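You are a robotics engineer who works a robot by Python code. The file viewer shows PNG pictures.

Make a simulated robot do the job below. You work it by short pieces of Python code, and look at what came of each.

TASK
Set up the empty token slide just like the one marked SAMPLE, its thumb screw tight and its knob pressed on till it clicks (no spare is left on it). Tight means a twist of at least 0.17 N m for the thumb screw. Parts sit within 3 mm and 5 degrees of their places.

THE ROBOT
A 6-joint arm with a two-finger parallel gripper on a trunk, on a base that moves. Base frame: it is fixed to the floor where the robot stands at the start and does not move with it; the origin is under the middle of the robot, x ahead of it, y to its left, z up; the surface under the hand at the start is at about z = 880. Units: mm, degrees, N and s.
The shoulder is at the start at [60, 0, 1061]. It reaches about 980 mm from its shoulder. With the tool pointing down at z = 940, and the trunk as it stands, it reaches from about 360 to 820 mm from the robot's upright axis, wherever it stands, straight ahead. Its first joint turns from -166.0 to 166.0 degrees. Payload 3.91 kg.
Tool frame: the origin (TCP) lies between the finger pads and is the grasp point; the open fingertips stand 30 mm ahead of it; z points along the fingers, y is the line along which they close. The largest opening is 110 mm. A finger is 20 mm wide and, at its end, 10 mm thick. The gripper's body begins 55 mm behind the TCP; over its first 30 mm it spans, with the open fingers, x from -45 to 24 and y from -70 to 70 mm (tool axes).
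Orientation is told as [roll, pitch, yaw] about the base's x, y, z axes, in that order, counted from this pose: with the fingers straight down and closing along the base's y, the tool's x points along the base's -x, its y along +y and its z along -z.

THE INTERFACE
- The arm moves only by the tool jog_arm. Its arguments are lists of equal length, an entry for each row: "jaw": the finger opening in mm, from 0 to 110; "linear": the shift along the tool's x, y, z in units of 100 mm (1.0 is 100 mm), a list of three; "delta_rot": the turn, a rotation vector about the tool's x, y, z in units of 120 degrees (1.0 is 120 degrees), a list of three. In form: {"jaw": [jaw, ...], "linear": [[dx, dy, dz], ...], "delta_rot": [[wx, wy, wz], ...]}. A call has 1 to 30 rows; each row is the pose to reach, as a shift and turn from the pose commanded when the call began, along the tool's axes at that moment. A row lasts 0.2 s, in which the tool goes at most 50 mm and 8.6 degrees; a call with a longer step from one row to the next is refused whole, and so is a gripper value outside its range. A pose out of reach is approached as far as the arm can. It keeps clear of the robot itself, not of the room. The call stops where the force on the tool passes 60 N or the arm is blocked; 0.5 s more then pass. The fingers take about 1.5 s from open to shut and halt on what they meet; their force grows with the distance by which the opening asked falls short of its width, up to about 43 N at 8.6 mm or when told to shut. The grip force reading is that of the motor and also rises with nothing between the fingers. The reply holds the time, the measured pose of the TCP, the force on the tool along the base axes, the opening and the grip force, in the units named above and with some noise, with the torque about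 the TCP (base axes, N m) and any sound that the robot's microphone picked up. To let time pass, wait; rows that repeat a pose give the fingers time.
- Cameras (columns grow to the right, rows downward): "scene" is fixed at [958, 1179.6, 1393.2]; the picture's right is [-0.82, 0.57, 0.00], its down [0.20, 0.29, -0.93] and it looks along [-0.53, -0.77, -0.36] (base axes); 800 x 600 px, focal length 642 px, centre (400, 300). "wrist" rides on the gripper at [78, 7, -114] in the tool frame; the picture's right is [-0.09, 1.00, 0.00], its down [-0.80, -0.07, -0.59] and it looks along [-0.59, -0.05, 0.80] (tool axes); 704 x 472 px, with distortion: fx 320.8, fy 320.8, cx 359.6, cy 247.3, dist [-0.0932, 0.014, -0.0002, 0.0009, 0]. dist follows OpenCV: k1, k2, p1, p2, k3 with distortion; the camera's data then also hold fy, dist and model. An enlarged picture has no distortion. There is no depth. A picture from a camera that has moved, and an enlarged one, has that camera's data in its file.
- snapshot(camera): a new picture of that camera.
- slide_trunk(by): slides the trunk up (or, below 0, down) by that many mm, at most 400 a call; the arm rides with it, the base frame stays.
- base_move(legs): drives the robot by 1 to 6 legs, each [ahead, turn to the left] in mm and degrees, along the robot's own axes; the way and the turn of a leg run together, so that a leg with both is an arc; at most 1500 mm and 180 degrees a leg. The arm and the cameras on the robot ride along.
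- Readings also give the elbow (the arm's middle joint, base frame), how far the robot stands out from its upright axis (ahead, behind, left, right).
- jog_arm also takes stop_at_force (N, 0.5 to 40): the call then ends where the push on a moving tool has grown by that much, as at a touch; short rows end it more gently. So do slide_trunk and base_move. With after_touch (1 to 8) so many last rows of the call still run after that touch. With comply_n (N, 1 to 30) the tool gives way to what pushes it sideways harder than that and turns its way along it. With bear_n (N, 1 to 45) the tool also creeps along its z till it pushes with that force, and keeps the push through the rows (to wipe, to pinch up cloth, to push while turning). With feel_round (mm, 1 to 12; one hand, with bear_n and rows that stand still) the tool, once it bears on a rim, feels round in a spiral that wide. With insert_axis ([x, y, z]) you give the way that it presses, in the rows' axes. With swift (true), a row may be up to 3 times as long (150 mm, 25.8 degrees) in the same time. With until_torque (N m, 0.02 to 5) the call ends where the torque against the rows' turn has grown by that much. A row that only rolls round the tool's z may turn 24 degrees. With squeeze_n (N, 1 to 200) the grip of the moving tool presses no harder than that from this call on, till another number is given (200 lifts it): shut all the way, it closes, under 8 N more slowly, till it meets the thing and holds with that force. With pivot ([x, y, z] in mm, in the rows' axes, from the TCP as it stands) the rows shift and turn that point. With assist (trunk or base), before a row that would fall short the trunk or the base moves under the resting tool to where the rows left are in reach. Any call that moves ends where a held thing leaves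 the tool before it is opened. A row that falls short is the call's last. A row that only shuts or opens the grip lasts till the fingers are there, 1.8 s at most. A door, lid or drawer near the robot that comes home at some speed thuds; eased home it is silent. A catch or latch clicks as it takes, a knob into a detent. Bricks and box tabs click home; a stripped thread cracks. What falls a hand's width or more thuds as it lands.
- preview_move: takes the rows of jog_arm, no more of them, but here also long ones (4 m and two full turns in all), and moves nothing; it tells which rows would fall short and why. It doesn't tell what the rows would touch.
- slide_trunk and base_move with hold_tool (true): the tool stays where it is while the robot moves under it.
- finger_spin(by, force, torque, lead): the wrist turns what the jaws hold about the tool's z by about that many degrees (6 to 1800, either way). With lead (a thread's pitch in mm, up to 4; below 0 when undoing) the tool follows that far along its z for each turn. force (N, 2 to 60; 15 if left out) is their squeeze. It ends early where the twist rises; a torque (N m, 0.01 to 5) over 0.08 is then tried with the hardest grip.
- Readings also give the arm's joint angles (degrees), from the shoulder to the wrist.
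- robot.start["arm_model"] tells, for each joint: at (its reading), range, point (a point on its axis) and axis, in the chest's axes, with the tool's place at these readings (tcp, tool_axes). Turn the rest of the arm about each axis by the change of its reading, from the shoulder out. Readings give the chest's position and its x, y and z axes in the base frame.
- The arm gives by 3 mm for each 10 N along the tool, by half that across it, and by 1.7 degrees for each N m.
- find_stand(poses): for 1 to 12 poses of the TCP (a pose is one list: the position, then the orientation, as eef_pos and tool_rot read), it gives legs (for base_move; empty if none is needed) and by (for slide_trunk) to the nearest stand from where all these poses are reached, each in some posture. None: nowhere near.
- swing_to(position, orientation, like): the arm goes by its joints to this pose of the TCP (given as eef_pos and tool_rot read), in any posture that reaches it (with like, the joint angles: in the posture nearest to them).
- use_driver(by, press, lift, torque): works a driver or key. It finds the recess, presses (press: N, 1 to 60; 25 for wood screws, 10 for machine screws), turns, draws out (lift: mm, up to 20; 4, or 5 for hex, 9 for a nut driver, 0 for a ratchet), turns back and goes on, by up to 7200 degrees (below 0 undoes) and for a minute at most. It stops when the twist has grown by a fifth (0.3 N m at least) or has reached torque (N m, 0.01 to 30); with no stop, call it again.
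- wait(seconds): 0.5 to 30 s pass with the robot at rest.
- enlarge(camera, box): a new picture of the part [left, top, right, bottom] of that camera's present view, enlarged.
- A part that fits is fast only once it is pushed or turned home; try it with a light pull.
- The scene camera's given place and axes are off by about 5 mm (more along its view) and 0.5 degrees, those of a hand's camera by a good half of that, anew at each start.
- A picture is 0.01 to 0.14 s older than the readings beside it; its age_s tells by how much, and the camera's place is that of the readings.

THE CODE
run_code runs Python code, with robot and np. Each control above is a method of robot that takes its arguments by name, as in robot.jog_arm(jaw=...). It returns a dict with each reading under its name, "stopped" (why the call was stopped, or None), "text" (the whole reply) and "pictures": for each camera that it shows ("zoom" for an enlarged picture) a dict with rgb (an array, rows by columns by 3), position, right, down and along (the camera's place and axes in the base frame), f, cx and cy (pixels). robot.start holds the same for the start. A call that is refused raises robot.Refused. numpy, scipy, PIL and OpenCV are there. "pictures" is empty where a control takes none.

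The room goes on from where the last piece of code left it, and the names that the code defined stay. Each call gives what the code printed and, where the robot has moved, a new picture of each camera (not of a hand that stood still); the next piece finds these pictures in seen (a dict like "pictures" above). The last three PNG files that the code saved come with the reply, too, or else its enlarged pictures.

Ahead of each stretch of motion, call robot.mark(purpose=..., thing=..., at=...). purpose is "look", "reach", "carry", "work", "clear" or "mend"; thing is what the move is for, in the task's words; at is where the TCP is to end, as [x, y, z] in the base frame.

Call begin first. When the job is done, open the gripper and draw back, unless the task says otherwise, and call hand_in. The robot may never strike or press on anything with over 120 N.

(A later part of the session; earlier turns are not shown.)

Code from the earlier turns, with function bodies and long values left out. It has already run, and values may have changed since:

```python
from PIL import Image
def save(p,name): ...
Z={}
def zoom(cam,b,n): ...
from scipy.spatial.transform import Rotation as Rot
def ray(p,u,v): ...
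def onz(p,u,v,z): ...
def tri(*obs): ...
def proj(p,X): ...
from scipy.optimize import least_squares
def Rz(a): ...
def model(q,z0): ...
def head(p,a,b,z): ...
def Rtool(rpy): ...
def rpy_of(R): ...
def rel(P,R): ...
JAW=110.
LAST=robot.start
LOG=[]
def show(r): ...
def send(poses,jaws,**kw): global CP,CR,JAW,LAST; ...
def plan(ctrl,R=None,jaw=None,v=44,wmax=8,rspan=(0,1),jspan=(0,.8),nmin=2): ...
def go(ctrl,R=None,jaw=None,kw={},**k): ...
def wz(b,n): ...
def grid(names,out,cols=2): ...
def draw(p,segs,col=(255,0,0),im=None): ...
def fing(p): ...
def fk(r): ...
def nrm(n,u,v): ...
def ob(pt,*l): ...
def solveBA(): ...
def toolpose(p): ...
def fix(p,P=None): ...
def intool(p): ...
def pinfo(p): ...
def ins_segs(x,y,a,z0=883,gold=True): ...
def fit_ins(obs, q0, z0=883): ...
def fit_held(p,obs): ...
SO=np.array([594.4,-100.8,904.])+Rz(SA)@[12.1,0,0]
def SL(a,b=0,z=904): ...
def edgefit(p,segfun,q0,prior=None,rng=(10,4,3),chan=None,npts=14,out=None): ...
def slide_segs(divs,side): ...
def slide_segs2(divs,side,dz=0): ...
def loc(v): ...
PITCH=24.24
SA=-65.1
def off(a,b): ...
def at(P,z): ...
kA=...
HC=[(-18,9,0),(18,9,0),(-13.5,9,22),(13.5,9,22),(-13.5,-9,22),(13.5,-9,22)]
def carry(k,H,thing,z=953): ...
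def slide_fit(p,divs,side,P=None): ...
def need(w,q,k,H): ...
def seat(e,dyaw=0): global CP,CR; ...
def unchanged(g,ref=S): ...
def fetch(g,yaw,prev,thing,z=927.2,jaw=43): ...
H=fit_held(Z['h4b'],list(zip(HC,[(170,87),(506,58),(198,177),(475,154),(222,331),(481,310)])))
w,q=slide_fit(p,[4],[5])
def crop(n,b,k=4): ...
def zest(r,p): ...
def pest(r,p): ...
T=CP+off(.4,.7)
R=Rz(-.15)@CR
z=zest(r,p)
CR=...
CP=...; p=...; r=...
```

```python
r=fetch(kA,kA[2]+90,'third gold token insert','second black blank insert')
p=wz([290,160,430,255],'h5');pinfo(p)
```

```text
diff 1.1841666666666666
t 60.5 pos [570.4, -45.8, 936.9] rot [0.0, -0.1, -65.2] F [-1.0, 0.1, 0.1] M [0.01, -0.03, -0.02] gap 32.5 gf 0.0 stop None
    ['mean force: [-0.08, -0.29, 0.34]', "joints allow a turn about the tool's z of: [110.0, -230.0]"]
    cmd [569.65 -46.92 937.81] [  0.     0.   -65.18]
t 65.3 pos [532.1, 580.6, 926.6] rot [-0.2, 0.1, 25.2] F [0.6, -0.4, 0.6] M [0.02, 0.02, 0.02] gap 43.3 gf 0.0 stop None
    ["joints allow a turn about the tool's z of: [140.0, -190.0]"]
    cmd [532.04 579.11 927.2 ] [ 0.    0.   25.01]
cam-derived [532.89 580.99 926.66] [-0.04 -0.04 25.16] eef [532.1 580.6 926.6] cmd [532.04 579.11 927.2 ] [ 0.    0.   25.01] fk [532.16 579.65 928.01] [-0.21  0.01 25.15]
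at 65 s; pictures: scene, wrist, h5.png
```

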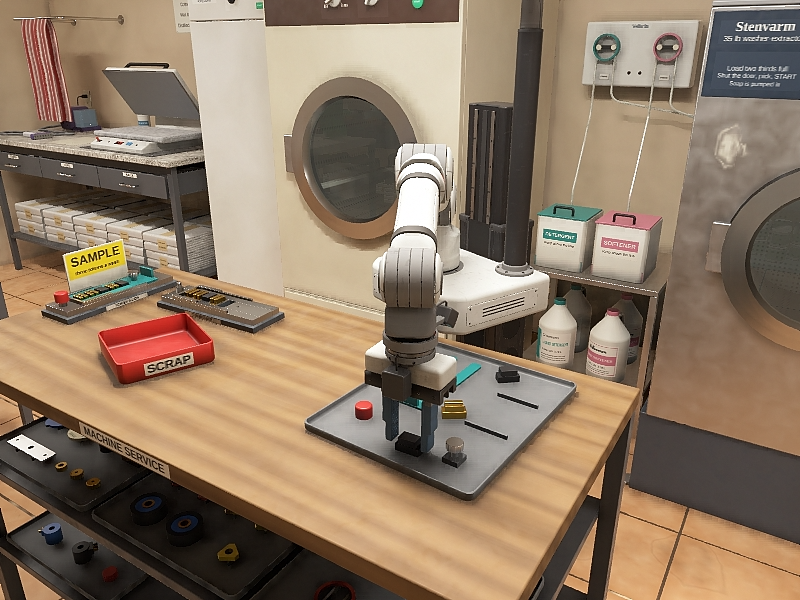

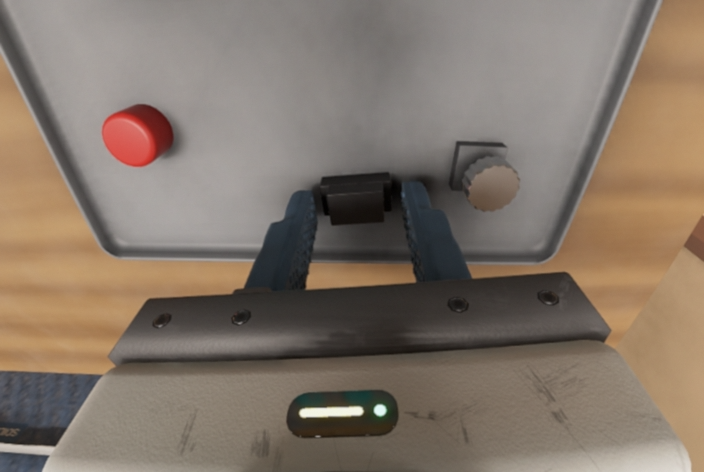

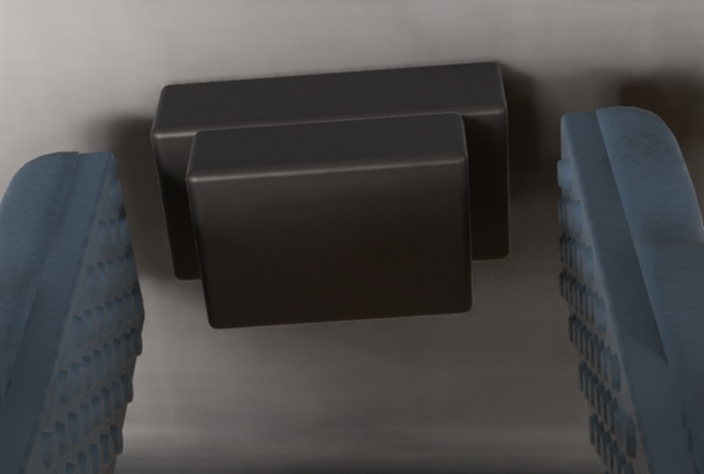

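```python
wz([425,135,545,215],'sc1');wz([78,95,198,175],'kn1');P5=pest(LAST,p)
r=send([(CP,CR)],[19])
assert 25<r['finger_gap']<28.5
H=np.array([.75,0,45,0,0])
r=carry(5,H,'second black blank insert',z=952)
p=wz([255,20,455,200],'p5');pinfo(p)
wz([290,160,430,255],'h5b');wz([285,105,435,205],'p5b')
```

```text
t 66.4 pos [532.4, 580.9, 927.1] rot [-0.2, 0.1, 25.2] F [-0.4, 0.7, 0.7] M [-0.03, 0.02, 0.03] gap 25.5 gf 29.5 stop None
    ['mean force: [-0.21, 0.13, 0.63]', "joints allow a turn about the tool's z of: [140.0, -190.0]"]
    cmd [532.04 579.11 927.2 ] [ 0.    0.   25.01]
t 70.8 pos [559.9, -25.4, 953.8] rot [0.0, 0.3, -64.9] F [0.5, -0.3, 0.5] M [-0.01, 0.0, 0.0] gap 25.5 gf 28.6 stop None
    ["joints allow a turn about the tool's z of: [110.0, -230.0]"]
    cmd [558.77 -24.72 952.  ] [  0.     0.   -65.03]
cam-derived [559.71 -23.55 953.19] [ -0.06   0.16 -64.65] eef [559.9 -25.4 953.8] cmd [558.77 -24.72 952.  ] [  0.     0.   -65.03] fk [559.33 -24.85 953.6 ] [ -0.15   0.17 -64.77]
at 71 s; pictures: scene, wrist, p5.png, h5b.png, p5b.png
```

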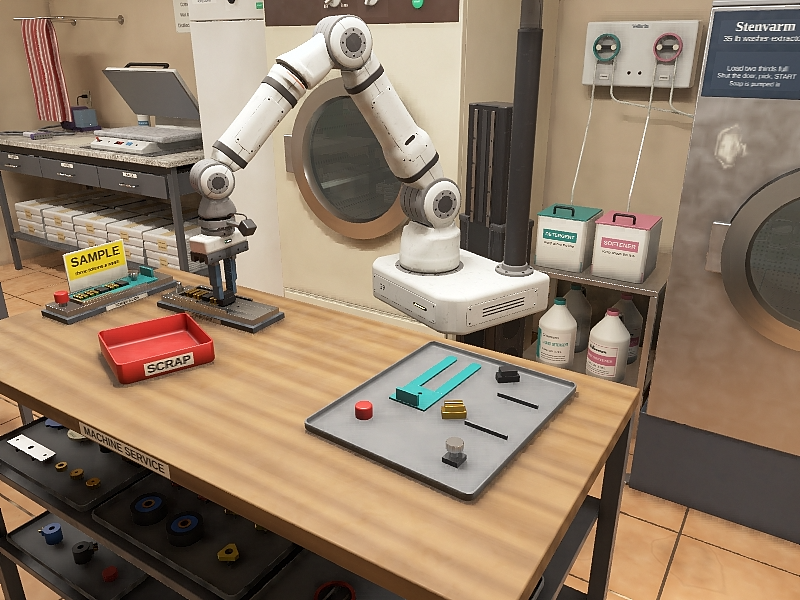

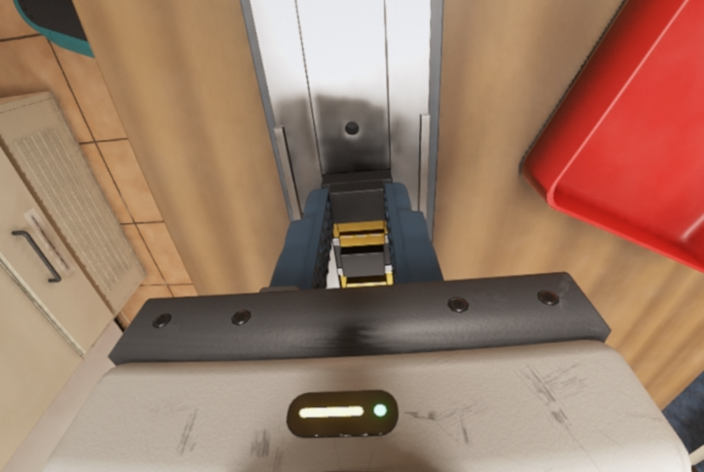

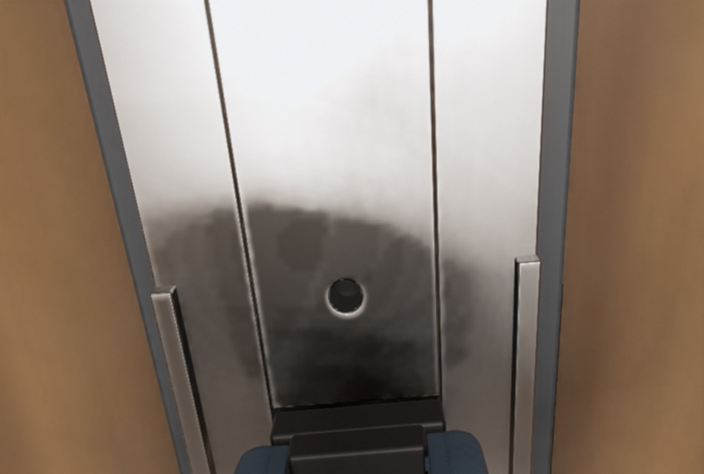

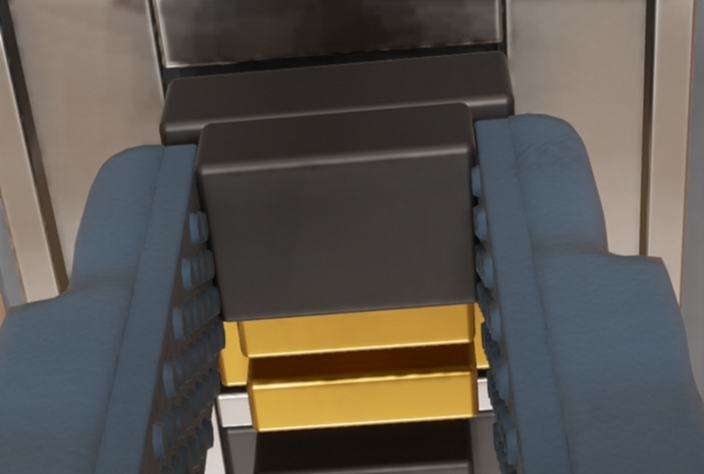

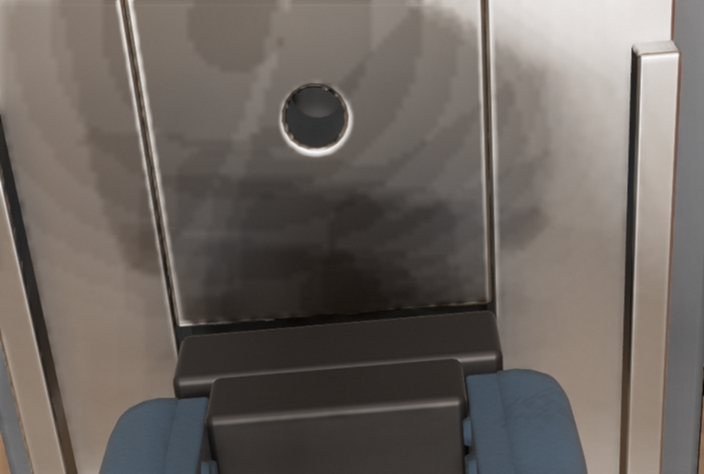

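```python
H=fit_held(Z['h5b'],list(zip(HC,[(168,79),(505,50),(195,168),(474,145),(220,322),(480,302)])))
w=fix(Z['p5'],at(CP,953.4));wb=fix(Z['p5b'],at(CP,953.4))
obs=[(w,(-134.03,-38,4.5),(151,294)),(w,(-134.03,-34,4.5),(171,292)),(w,(-134.03,34,4.5),(519,263)),(w,(-134.03,38,4.5),(540,261)),(wb,(-129.47,0,0),(315.5,117.5))]
s_=least_squares(lambda q:np.concatenate([proj(p_,SO+Rz(SA)@[q[0],q[1],q[3]]+Rz(SA+q[2])@np.array(l))[0]-uv for p_,l,uv in obs]+[[q[3]*3]]),[0,0,0,0]);print(s_.x,s_.fun)
q=s_.x;e=need(w,q,5,H)
print([loc(onz(wb,*uv,904)) for uv in[(178,326),(492,302)]],loc(w['P']+w['R']@H[:3]),-4*PITCH-9.7)
```

```text
held bottom centre [ 1.36 -0.13 45.43 -0.21  0.01] err 3.4
[ 0.8  -1.05 -0.04  0.27] [ 0.61  0.11  0.55  0.43 -0.33  0.22 -0.43  0.46 -0.21 -0.84  0.8 ]
need shift [ 1.44 -0.49 -3.97] yaw -0.47568022330248994
[array([-105.93,  -19.47,    0.  ]), array([-105.91,   17.61,    0.  ])] [-97.6   -0.49   3.97] -106.66
at 71 s; pictures: none, as the robot has not moved
```

```python
CP=CP+[0,0,.6]
T=CP+off(1.1,-.35);R=Rz(-.35)@CR
r=send([(at(T,z),R) for z in(951.3,950,947.5,944,940,937,935)],[JAW]*7,stop_at_force=4)
p=wz([300,140,420,220],'h5f');pinfo(p);z=zest(r,p);print(z)
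if r['stopped']: CP=at(T,z);CR=R
zoom('scene',[180,275,240,320],'b3');
```

```text
t 73.0 pos [558.0, -25.2, 936.8] rot [-0.2, 0.1, -65.4] F [-0.2, -0.4, 1.9] M [-0.01, 0.02, -0.02] gap 25.5 gf 28.6 stop stopped in row 7: the force on the tool changed by as much as was asked; the commanded pose now lies on the row's line, as far along as the tool got
    ["joints allow a turn about the tool's z of: [110.0, -230.0]", "stopped in row 7: the force on the tool changed by as much as was asked; the commanded pose now lies on the row's line, as far along as the tool got"]
    cmd [558.  -25.2 936.8] [ -0.2   0.1 -65.4]
cam-derived [560.1  -25.47 936.56] [  0.03   0.1  -65.06] eef [558.  -25.2 936.8] cmd [558.  -25.2 936.8] [ -0.2   0.1 -65.4] fk [559.39 -25.74 938.12] [ -0.15   0.16 -65.27]
937.3734426873851
at 73 s; pictures: scene, wrist, h5f.png, b3.png
```

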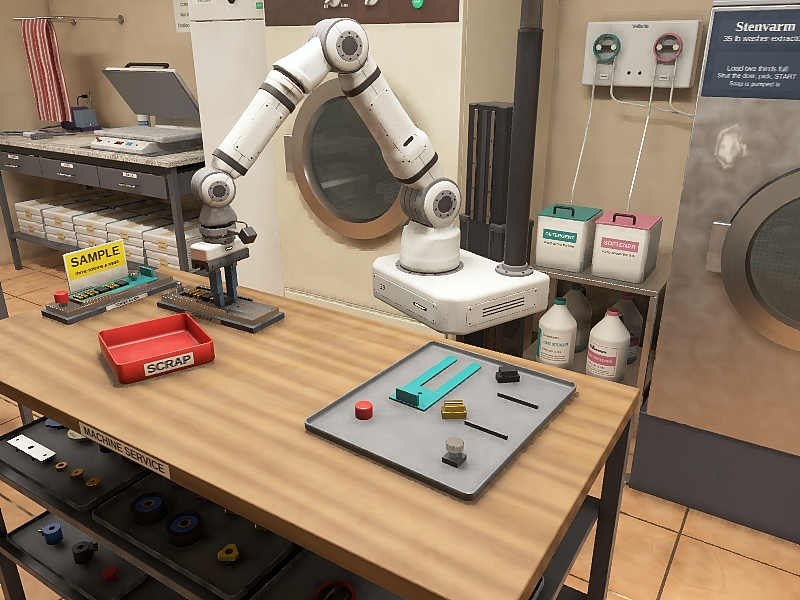

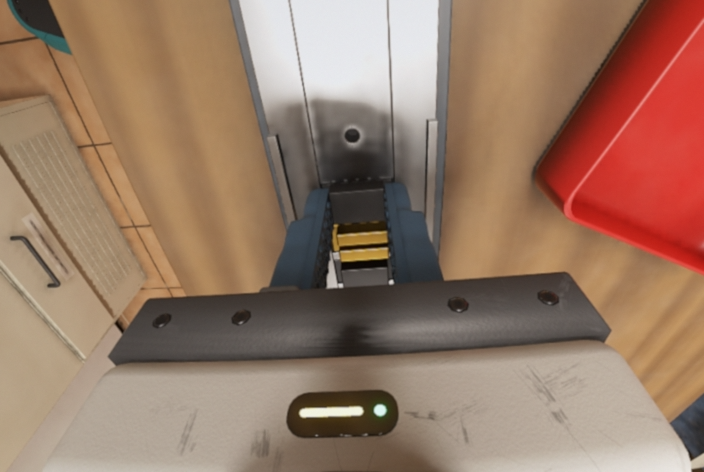

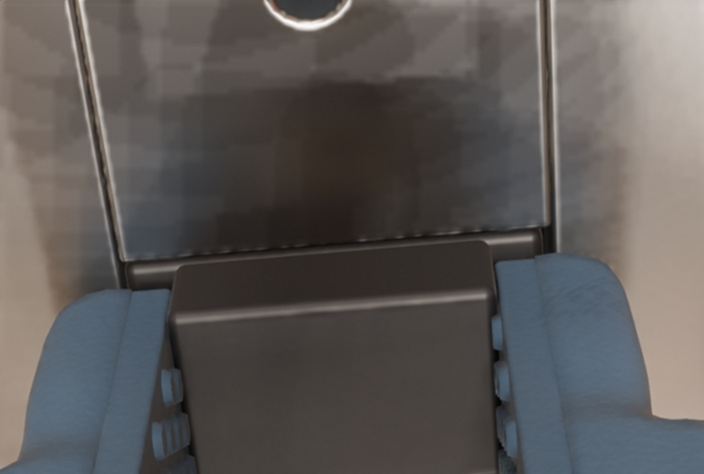

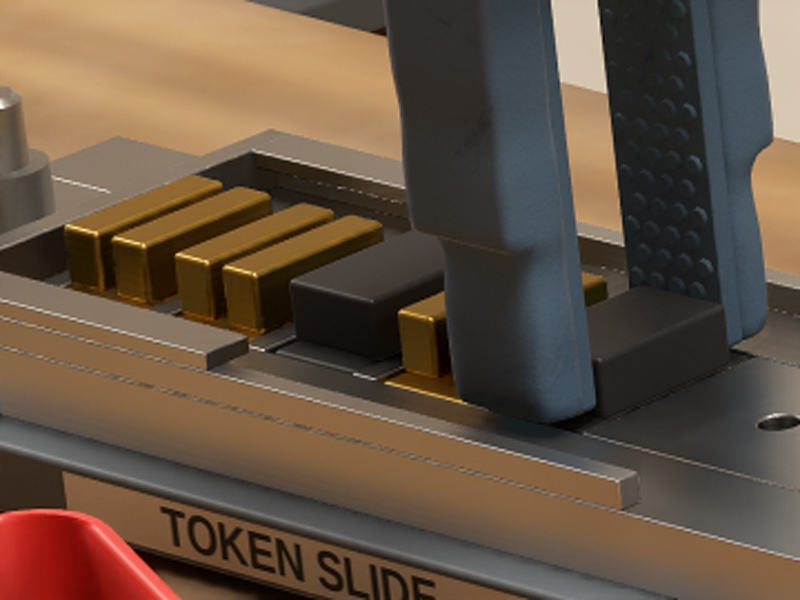

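```python
f1=fix(Z['fk1'],np.array([554.7,534.2,959.9]));f2=fix(Z['fk2'],np.array([554.7,534.2,959.9]));s3=fix(Z['c3'])
sf=fix(zoom('scene',[380,345,490,420],'sfk'))
hole=tri((f1,325.5,266),(s3,599,26));print('hole',hole)
print('cornerR',tri((f1,472,85),(s3,635,164)),'cornerL',tri((f1,579,412),(s3,352,55)))
print('tab',tri((f1,442,213),(s3,580,43)),tri((f1,410,213),(s3,595,31)))
zt=886
FH=onz(f1,325.5,266,zt)
A=onz(f1,472,85,zt);B=onz(f2,2,110,zt);FA=np.degrees(np.arctan2(*(B-A)[1::-1]));print(FH,FA)
A=onz(f1,579,412,zt);B=onz(f2,120,418,zt);print(np.degrees(np.arctan2(*(B-A)[1::-1])))
def fl(v): return Rz(FA).T@(v-FH)
for n,(p_,u,v,z) in dict(cR=(f1,472,85,zt),cL=(f1,579,412,zt),sRo=(f1,130,89,zt),sRi=(f1,181,193,zt),sLi=(f1,255,334,zt),sLo=(f1,295,414,zt),t1=(f2,55,343,zt),t2=(f2,34,357,zt),t3=(f2,80,408,zt),t4=(f2,120,418,zt),tab1=(f1,442,213,906),tab2=(f1,410,213,906),tab3=(f1,486,419,906),tab4=(f1,518,418,906),h1=(f1,303,262,zt),h2=(f1,348,270,zt)).items(): print(n,fl(onz(p_,u,v,z)))
grid(['sc1','kn1','fk3'],'g1.png')
```

```text
hole (array([431.56, 465.67, 885.47]), [0.05, 0.05])
cornerR (array([455.4 , 509.34, 884.28]), [0.21, 0.21]) cornerL (array([477.88, 447.29, 885.65]), [0.42, 0.42])
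tab (array([459.98, 497.67, 906.13]), [0.27, 0.27]) (array([455.41, 496.25, 906.52]), [0.21, 0.21])
[431.87 466.05 886.  ] -160.52140931405805
-160.59049843556636
cR [-37.66 -33.43   0.  ]
cL [-37.35  33.26   0.  ]
sRo [ 19.13 -33.32   0.  ]
sRi [ 19.52 -14.65   0.  ]
sLi [19.2  14.41  0.  ]
sLo [19.39 33.19  0.  ]
t1 [135.31  14.4    0.  ]
t2 [142.05  17.68   0.  ]
t3 [142.03  30.39   0.  ]
t4 [135.5   33.05   0.  ]
tab1 [-37.08 -20.14  20.  ]
tab2 [-32.02 -20.19  20.  ]
tab3 [-31.23  20.22  20.  ]
tab4 [-37.02  20.06  20.  ]
h1 [ 3.76 -0.86  0.  ]
h2 [-3.78  0.87  0.  ]
at 73 s; pictures: sfk.png, g1.png
```

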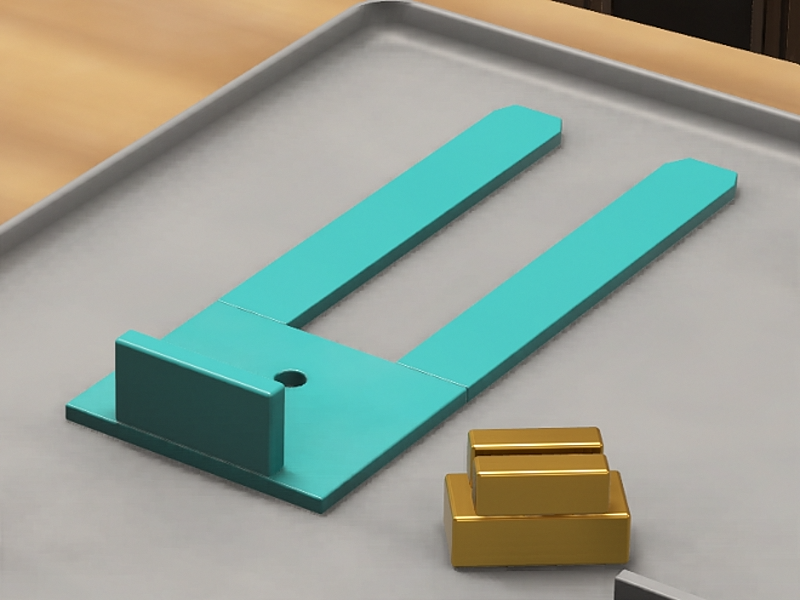

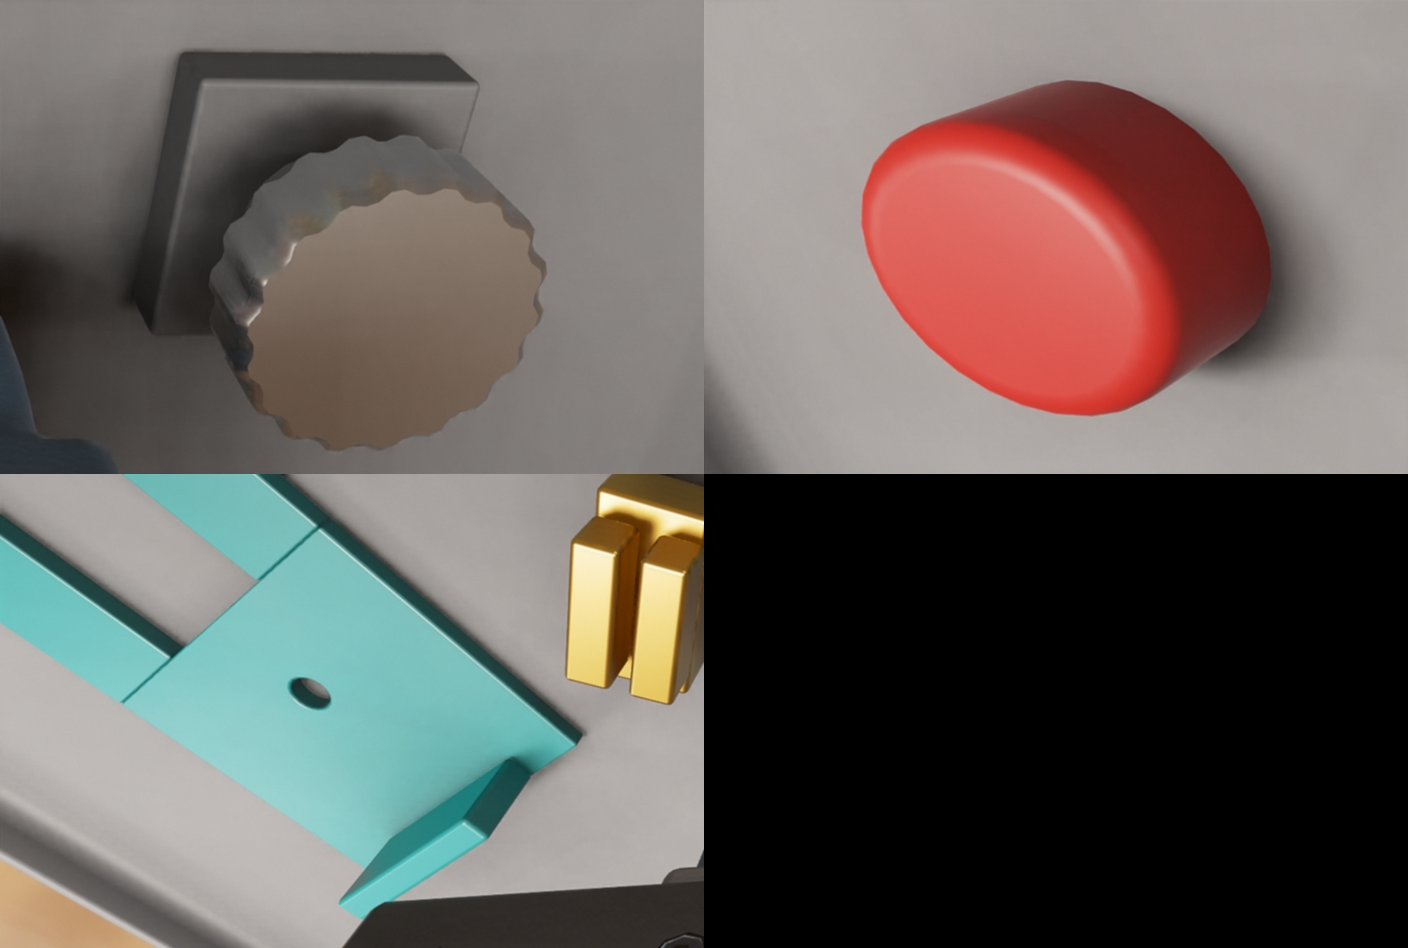

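```python
FA=-160.55;FH=np.array([431.75,465.9,886]);TAB=FH+Rz(FA)@[-34.3,0,0];print(TAB)
r=fetch(TAB,FA+90,'second black blank insert','teal keeper fork',z=918.8,jaw=24)
p=wz([290,160,430,255],'h6');pinfo(p)
zoom('scene',[380,360,460,420],'b3');
```

```text
[464.09 477.32 886.  ]
diff 1.26
t 73.5 pos [558.1, -25.1, 936.5] rot [-0.3, 0.2, -65.4] F [0.2, 1.0, 0.0] M [0.04, 0.01, -0.03] gap 32.9 gf 0.1 stop None
    ['mean force: [0.38, -0.27, 0.52]', "joints allow a turn about the tool's z of: [110.0, -230.0]"]
    cmd [558.92 -25.86 937.37] [  0.     0.   -65.38]
t 77.5 pos [463.1, 478.4, 917.4] rot [0.1, -0.1, -70.2] F [-0.4, 0.5, 0.6] M [0.0, 0.04, -0.01] gap 22.9 gf 0.1 stop None
    ["joints allow a turn about the tool's z of: [50.0, -290.0]"]
    cmd [464.09 477.32 918.8 ] [  0.     0.   -70.55]
cam-derived [464.4  477.74 917.25] [  0.17  -0.13 -70.15] eef [463.1 478.4 917.4] cmd [464.09 477.32 918.8 ] [  0.     0.   -70.55] fk [463.33 478.03 918.97] [  0.15  -0.09 -70.28]
at 78 s; pictures: scene, wrist, h6.png, b3.png
```

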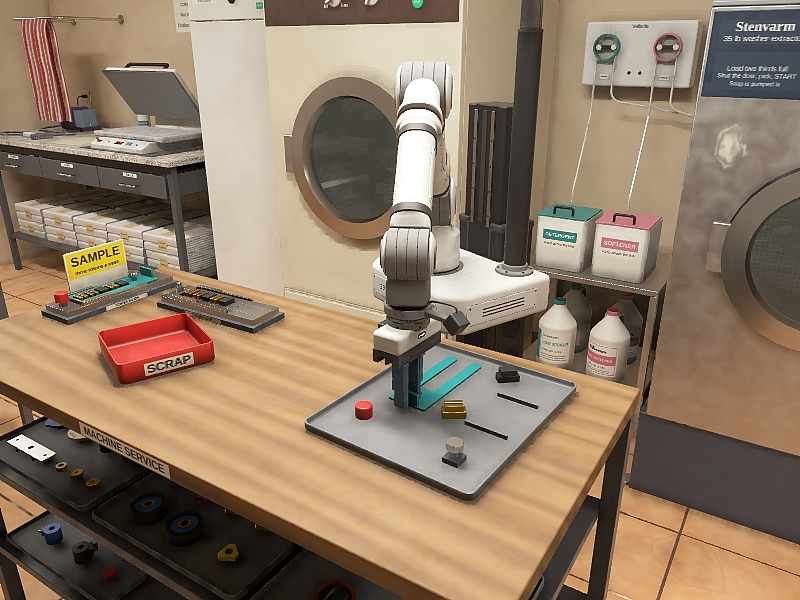

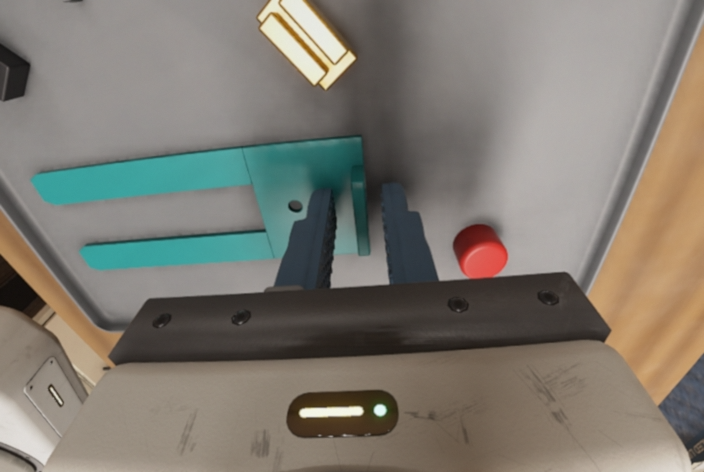

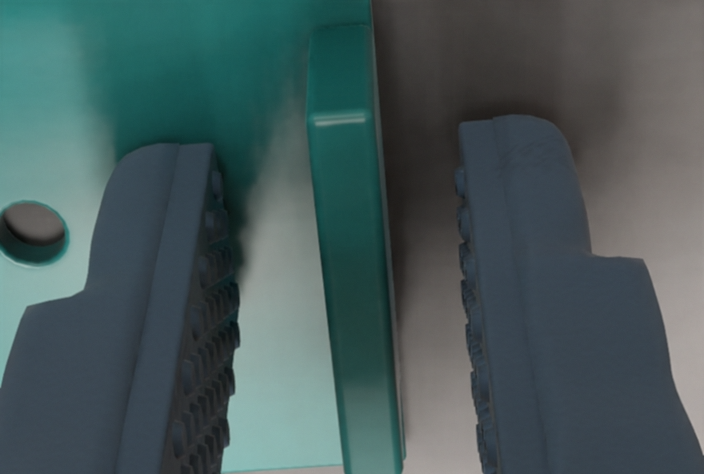

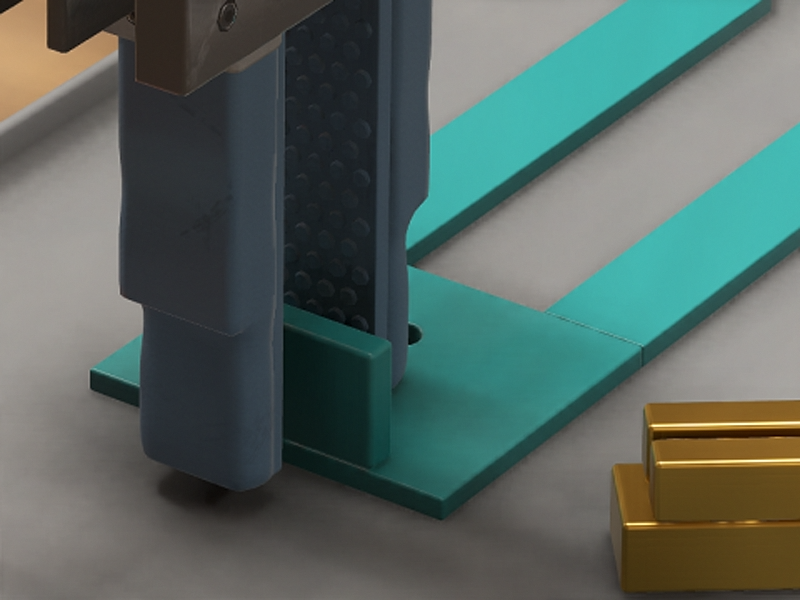

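```python
wz([420,205,540,285],'kn2');P6=pest(LAST,p)
r=send([(CP,CR)],[0],squeeze_n=200)
assert 2<r['finger_gap']<7.5
wz([20,150,200,280],'fh0a');wz([220,125,400,270],'fh0b')
RF=Rtool([0,0,SA+90])
T=SL(-318,-.3-.9,950)
robot.mark(purpose='carry',thing='teal keeper fork',at=list(at(T,940)))
a,j=plan([at(CP,990),at(CP,1010),at(T,1010),at(T,990),at(T,953)],RF,rspan=(.12,.88))
r=send(a+[(T,RF)],j+[0])
p=wz([20,150,200,280],'fh1a');wz([220,125,400,270],'fh1b');pinfo(p)
zoom('scene',[205,275,345,365],'sf2')
grid(['fh0a','fh0b','fh1a','fh1b'],'g1.png')
```

```text
t 78.3 pos [463.2, 478.6, 917.9] rot [0.1, 0.0, -70.6] F [0.9, 0.2, 0.4] M [0.03, -0.02, -0.01] gap 5.4 gf 43.1 stop None
    ['mean force: [0.29, -0.09, 0.36]', "joints allow a turn about the tool's z of: [50.0, -290.0]"]
    cmd [464.09 477.32 918.8 ] [  0.     0.   -70.55]
t 82.7 pos [464.0, 176.1, 949.6] rot [0.2, 0.0, 24.9] F [0.0, -1.1, -1.2] M [0.07, -0.01, -0.01] gap 5.4 gf 42.5 stop None
    ["joints allow a turn about the tool's z of: [170.0, -170.0]"]
    cmd [464.53 176.17 950.  ] [ 0.   0.  24.9]
cam-derived [465.88 176.58 950.  ] [ 0.16 -0.01 25.13] eef [464.  176.1 949.6] cmd [464.53 176.17 950.  ] [ 0.   0.  24.9] fk [464.69 176.23 949.73] [ 0.07  0.02 24.92]
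at 83 s; pictures: scene, wrist, fh1b.png, sf2.png, g1.png
```

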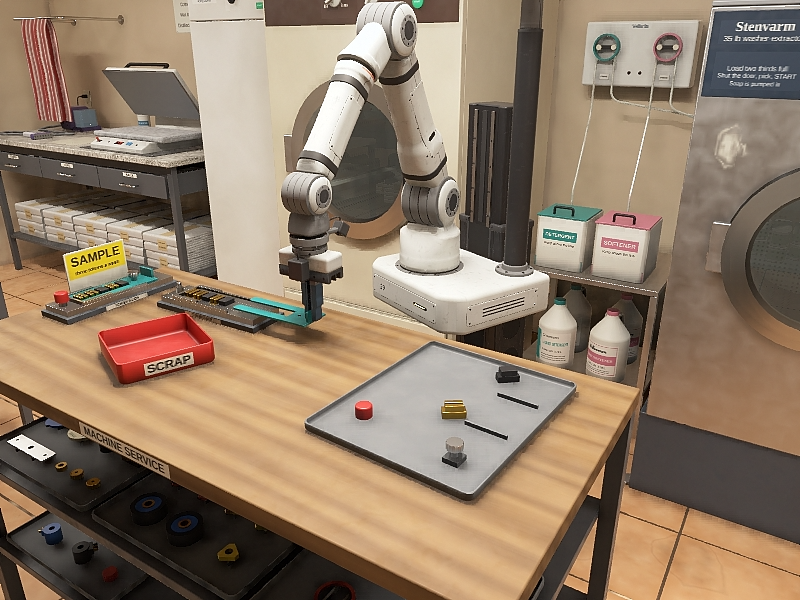

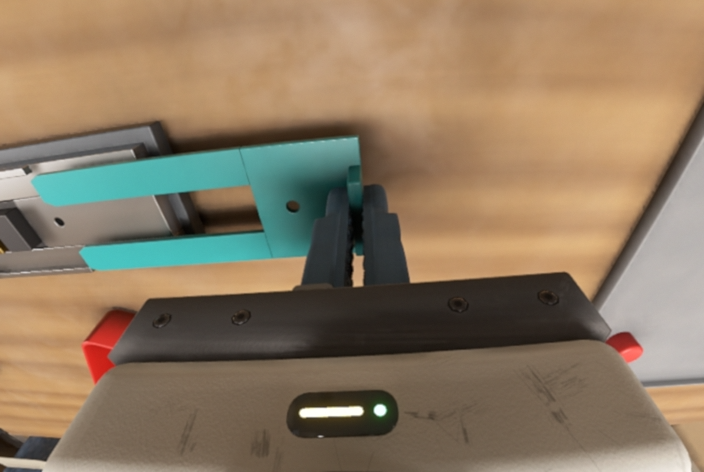

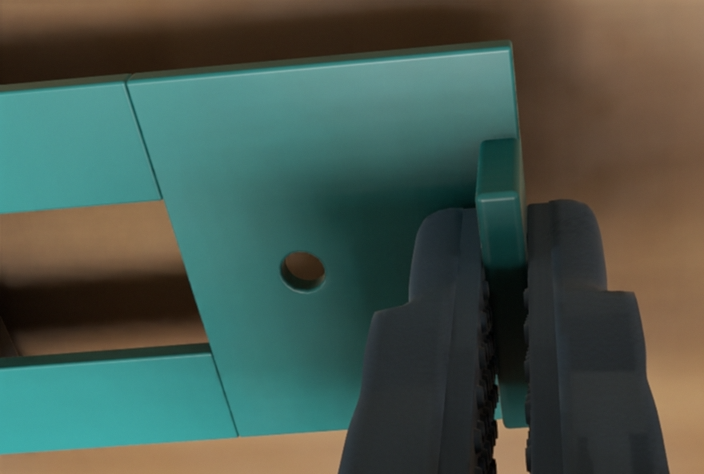

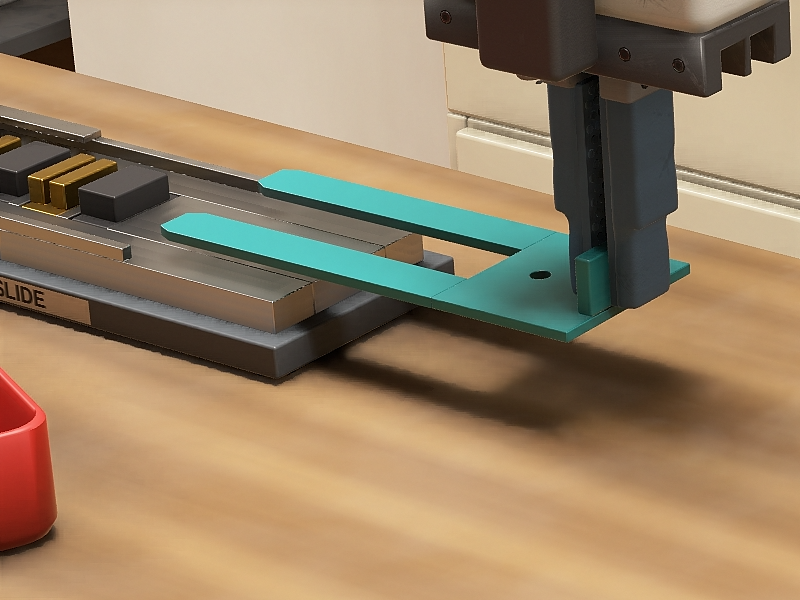

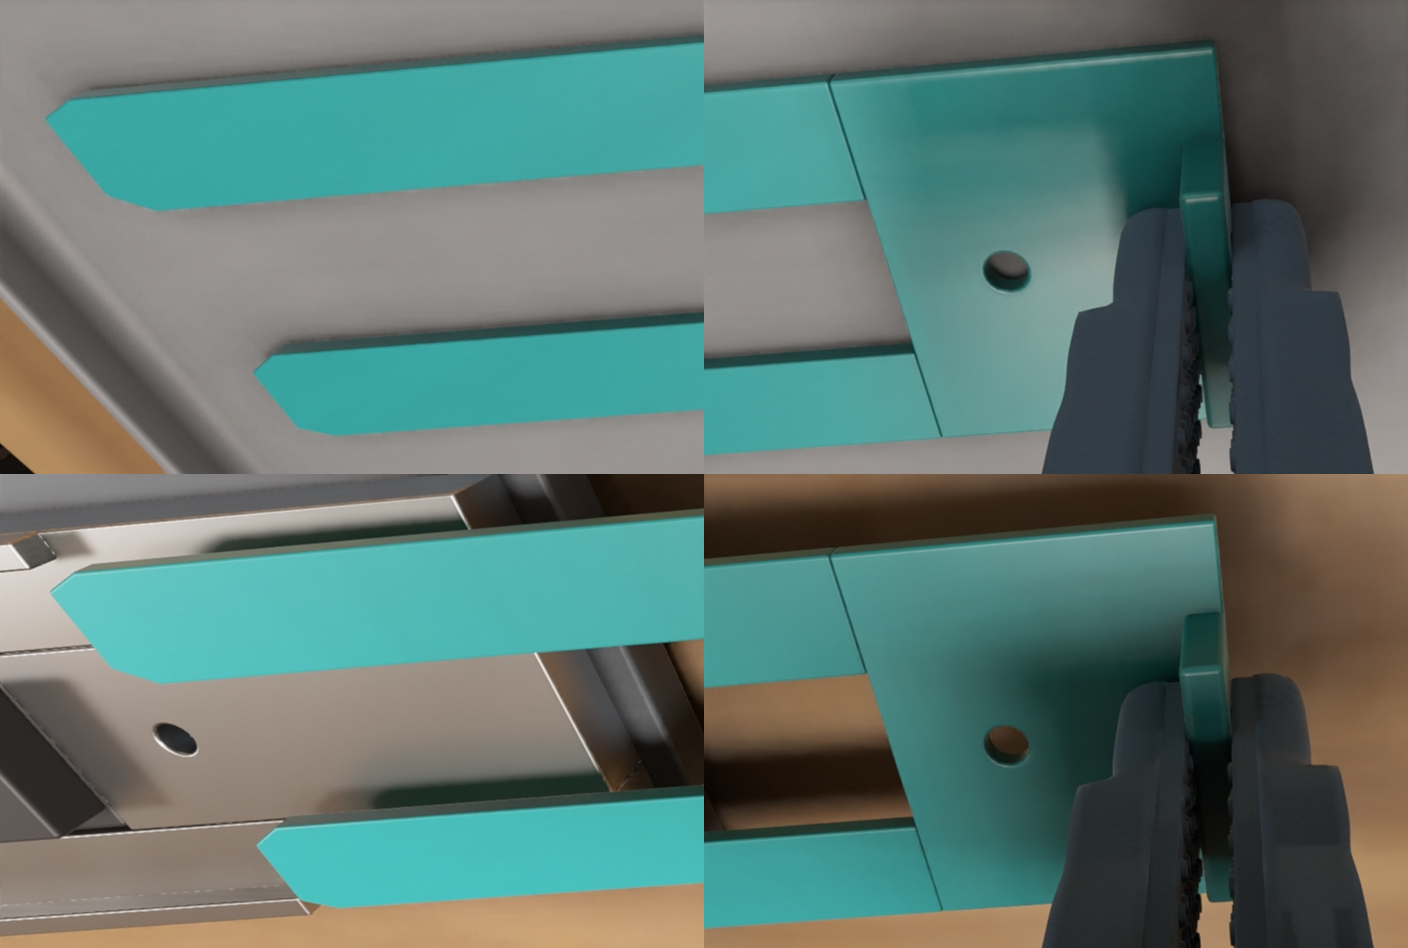

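```python
def fit_fork(obs,q0):
    def M(q,l): return SO+Rz(SA)@(q[:3]+Rot.from_euler('xyz',q[3:],degrees=True).as_matrix()@np.array(l,float))
    s_=least_squares(lambda q:np.concatenate([proj(p_,M(q,l))[0]-uv for p_,l,uv in obs]),q0)
    q=s_.x;print('fork hole(top)',q,'tip',loc(M(q,(142,0,0))),'err',np.abs(s_.fun).max().round(1));return q
wa_=fix(Z['fh1a'],CP);wb_=fix(Z['fh1b'],CP);ss=fix(Z['sf2'])
obsW=[(wa_,(135.4,-33.3,0),(75,100)),(wa_,(142,-30.3,0),(51,118)),(wa_,(142,-17.6,0),(111,193)),(wa_,(135.4,-14.5,0),(162,210)),(wa_,(135.4,14.5,0),(275,354)),(wa_,(142,17.6,0),(257,371)),(wa_,(142,30.3,0),(299,423)),(wa_,(135.4,33.3,0),(338,435)),
 (wb_,(0,0,0),(302.5,271.5)),(wb_,(19.3,-33.3,0),(125,81)),(wb_,(19.3,-14.5,0),(162,200)),(wb_,(19.3,14.5,0),(211,352)),(wb_,(19.3,33.3,0),(238,437)),(wb_,(-37.5,-33.3,0),(513,46))]
obsS=[(ss,(0,0,0),(540,274)),(ss,(-37.5,33.3,0),(567,332)),(ss,(-37.5,-33.3,0),(690,264)),(ss,(142,30.3,0),(161,225)),(ss,(142,-17.6,0),(259,179))]
qf=fit_fork(obsW,[-284,0,14,0,0,0]);qf2=fit_fork(obsW+obsS,[-284,0,14,0,0,0])
print('slide hole',loc(onz(wa_,175.5,265,904)),'corner',loc(onz(wa_,454,21,904)),'rail',loc(onz(wa_,27,94,908.5)),loc(onz(wa_,13,70,908.5)))
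print('scene',loc(onz(ss,274,303,904)),loc(onz(ss,125,249,908.5)))
t=intool(Z['fh0a']);print([onz(t,*uv,32.3) for uv in[(46,119),(297,424)]],onz(intool(Z['fh0b']),302.5,271,32.3))
```

```text
fork hole(top) [-283.58   -0.91   13.45    0.17    0.03    0.11] tip [-141.58   -0.64   13.38] err 3.4
fork hole(top) [-283.68   -1.     13.74    0.15    0.12    0.11] tip [-141.68   -0.72   13.44] err 3.6
slide hole [-126.27    1.75    0.  ] corner [-200.2  -36.5    0. ] rail [-130.31  -32.42    4.5 ] [-131.18  -36.28    4.5 ]
scene [-200.77   38.21    0.  ] [-131.8    36.57    4.5 ]
[array([  30.61, -176.99,   32.3 ]), array([ -30.22, -176.93,   32.3 ])] [ -0.05 -34.54  32.3 ]
at 83 s; pictures: none, as the robot has not moved
```

```python
p=wz([0,150,130,280],'sl1');p2=wz([0,115,210,280],'sl2')
def slide_lines():
    L=[[(-202.5,-38,0),(-134,-38,0),(-134,-38,4.5),(-48,-38,4.5)],[(-134,-38,4.5),(-134,-34,4.5),(-48,-34,4.5)],[(-134,-34,4.5),(-134,-34,0)],[(-202.5,-38,0),(-202.5,38,0)],[(-48,34,0),(-134,34,0),(-134,34,4.5),(-48,34,4.5)],[(-134,34,4.5),(-134,38,4.5),(-48,38,4.5)],[(-202.5,18.6,0),(-48,18.6,0)],[(-202.5,-18.6,0),(-48,-18.6,0)],[(-106.6,-18.6,0),(-106.6,18.6,0)],[(-129.47+3.5*np.cos(t),3.5*np.sin(t),0) for t in np.linspace(0,6.3,20)]]
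    return [np.array(l)@Rz(SA).T+SO for l in L]
draw(fix(p2,CP),slide_lines()).save('g1.png')
q_=zoom('scene',[205,280,295,340],'sf3');draw(fix(q_),slide_lines()).save('g2.png')
Image.fromarray(p['rgb']).resize((1408,948),Image.BICUBIC).save('g3.png')
```

```text
at 83 s; pictures: sf3.png, g2.png, g3.png
```

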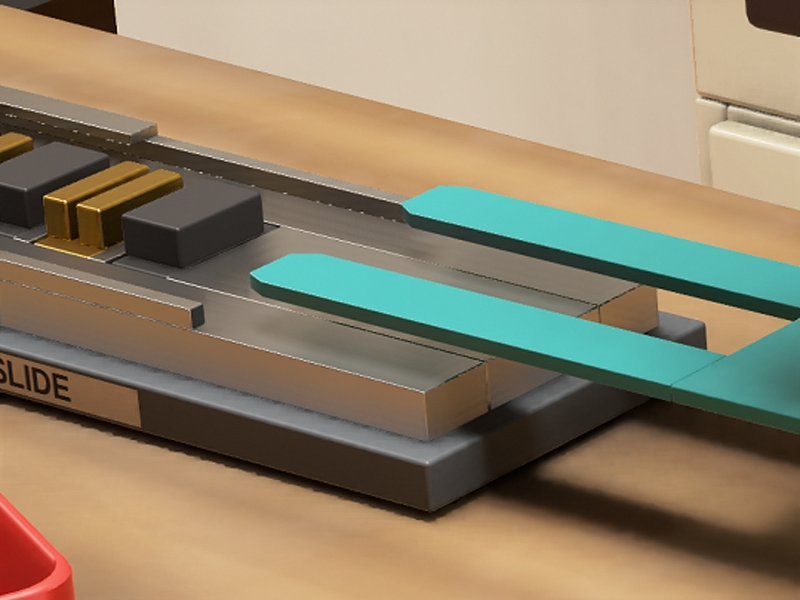

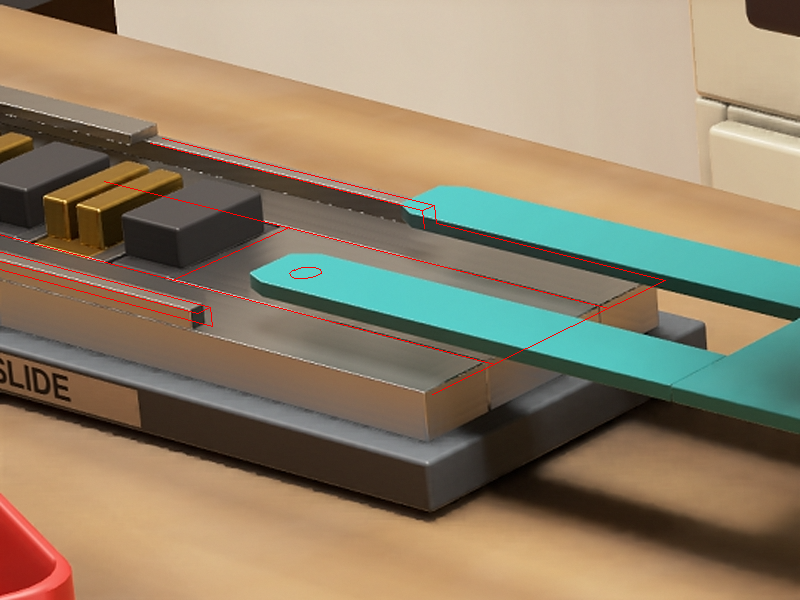

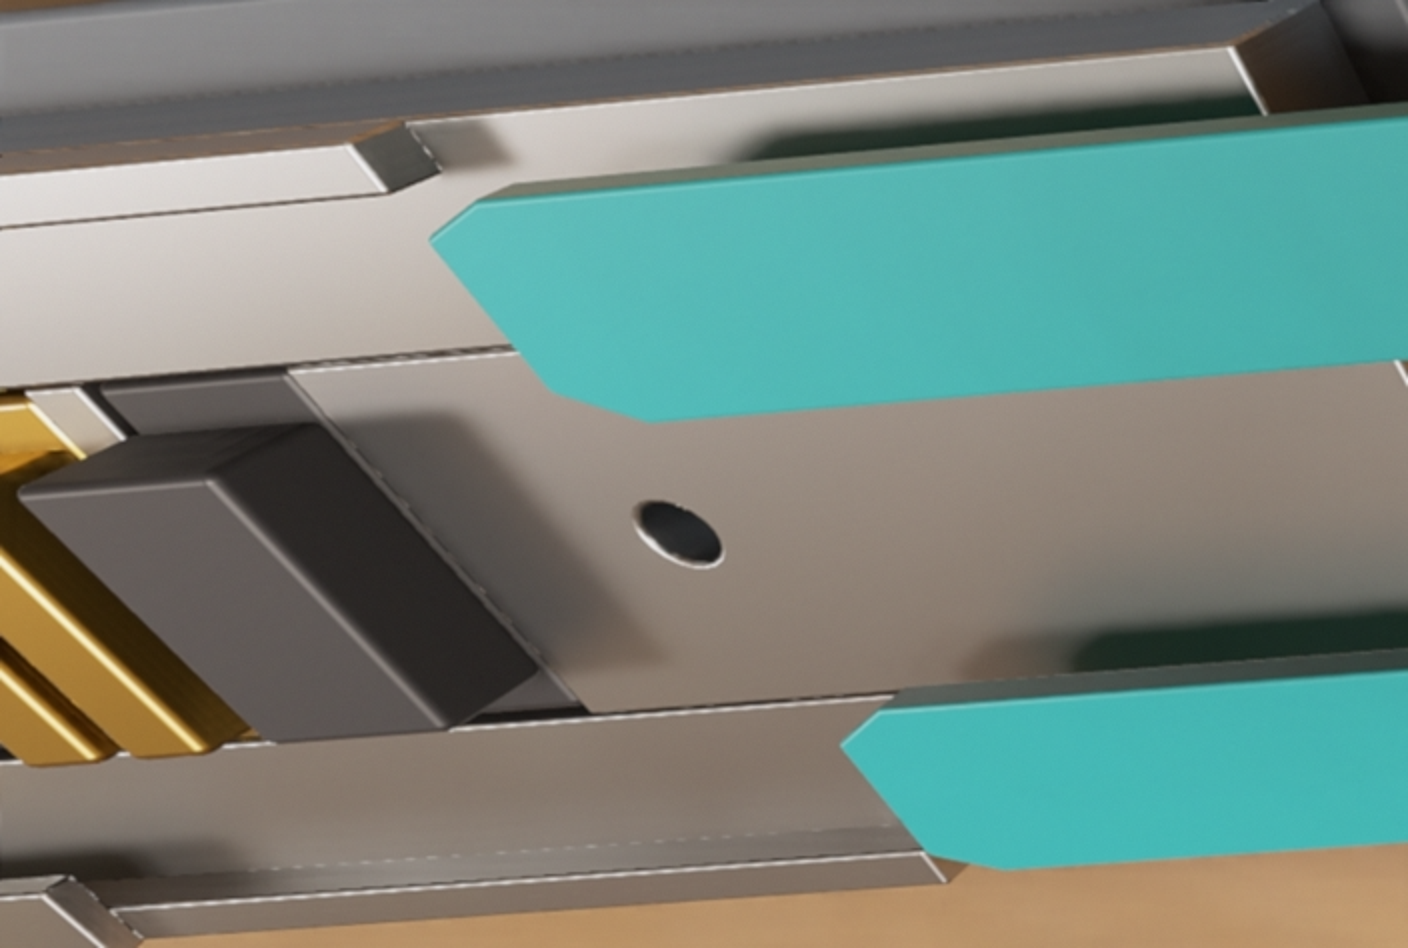

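```python
w=fix(Z['sl1'],CP)
O=[((-134.03,-38,4.5),(349,142)),((-134.03,-34,4.5),(388,194)),((-134.03,-34,0),(442,170)),((-134.03,-38,0),(402,119)),((-134.03,34,4.5),(921,851)),((-134.03,38,4.5),(946,883)),((-129.47,0,0),(679,533)),((-106.6,-18.55,0),(284,369)),((-106.6,18.55,0),(590,714)),((-87.2,-18.5,0),(78,386)),((-82.4,-18.5,0),(24,390))]
for free in ([0,1,2,5],[0,1,2,3,4,5]):
    def full(x): q=np.zeros(6);q[free]=x;return q
    s_=least_squares(lambda x:np.concatenate([proj(w,SO+Rz(SA)@(full(x)[:3]+[-129.47,0,0]+Rot.from_euler('xyz',full(x)[3:],degrees=True).as_matrix()@(np.array(l,float)+[129.47,0,0])))[0]-np.array(uv)/2 for l,uv in O]),np.zeros(len(free)))
    print(full(s_.x),np.abs(s_.fun).max(),np.sqrt(np.diag(np.linalg.inv(s_.jac.T@s_.jac))))
print(rpy_of(w['R']))
```

```text
[3.09 1.73 0.03 0.   0.   0.17] 3.4455417855054407 [0.35 0.12 0.27 0.09]
[2.13 1.41 1.   0.47 0.8  0.21] 1.3549007504728365 [0.4  0.13 0.32 0.16 0.16 0.13]
[ 0.16 -0.01 25.13]
at 83 s; pictures: none, as the robot has not moved
```

```python
robot.mark(purpose='carry',thing='teal keeper fork',at=list(SL(-162,1,940)))
B0=CP.copy()
rows=[(1,1.2,-3.5),(3,2.2,-7.5),(6,2.2,-9.4),(11,2.2,-9.7)]+[(a,2.2,-9.7) for a in range(16,82,5)]
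r=send([(B0+off(a,b)+[0,0,z],RF) for a,b,z in rows],[0]*len(rows),stop_at_force=5)
p=wz([0,150,130,280],'sl3');pinfo(p);wz([0,115,260,290],'sl4')
zoom('scene',[180,270,300,350],'sf3');
```

```text
t 86.8 pos [499.9, 104.6, 940.6] rot [0.1, 0.0, 24.9] F [0.3, -0.5, -1.0] M [0.05, 0.02, -0.02] gap 5.4 gf 43.3 stop None
    ["joints allow a turn about the tool's z of: [180.0, -160.0]"]
    cmd [500.63 103.62 940.3 ] [ 0.   0.  24.9]
cam-derived [501.78 104.71 939.36] [ 0.06 -0.05 25.02] eef [499.9 104.6 940.6] cmd [500.63 103.62 940.3 ] [ 0.   0.  24.9] fk [500.74 104.32 941.06] [-0.01 -0.08 24.9 ]
at 87 s; pictures: scene, wrist, sl3.png, sl4.png, sf3.png
```

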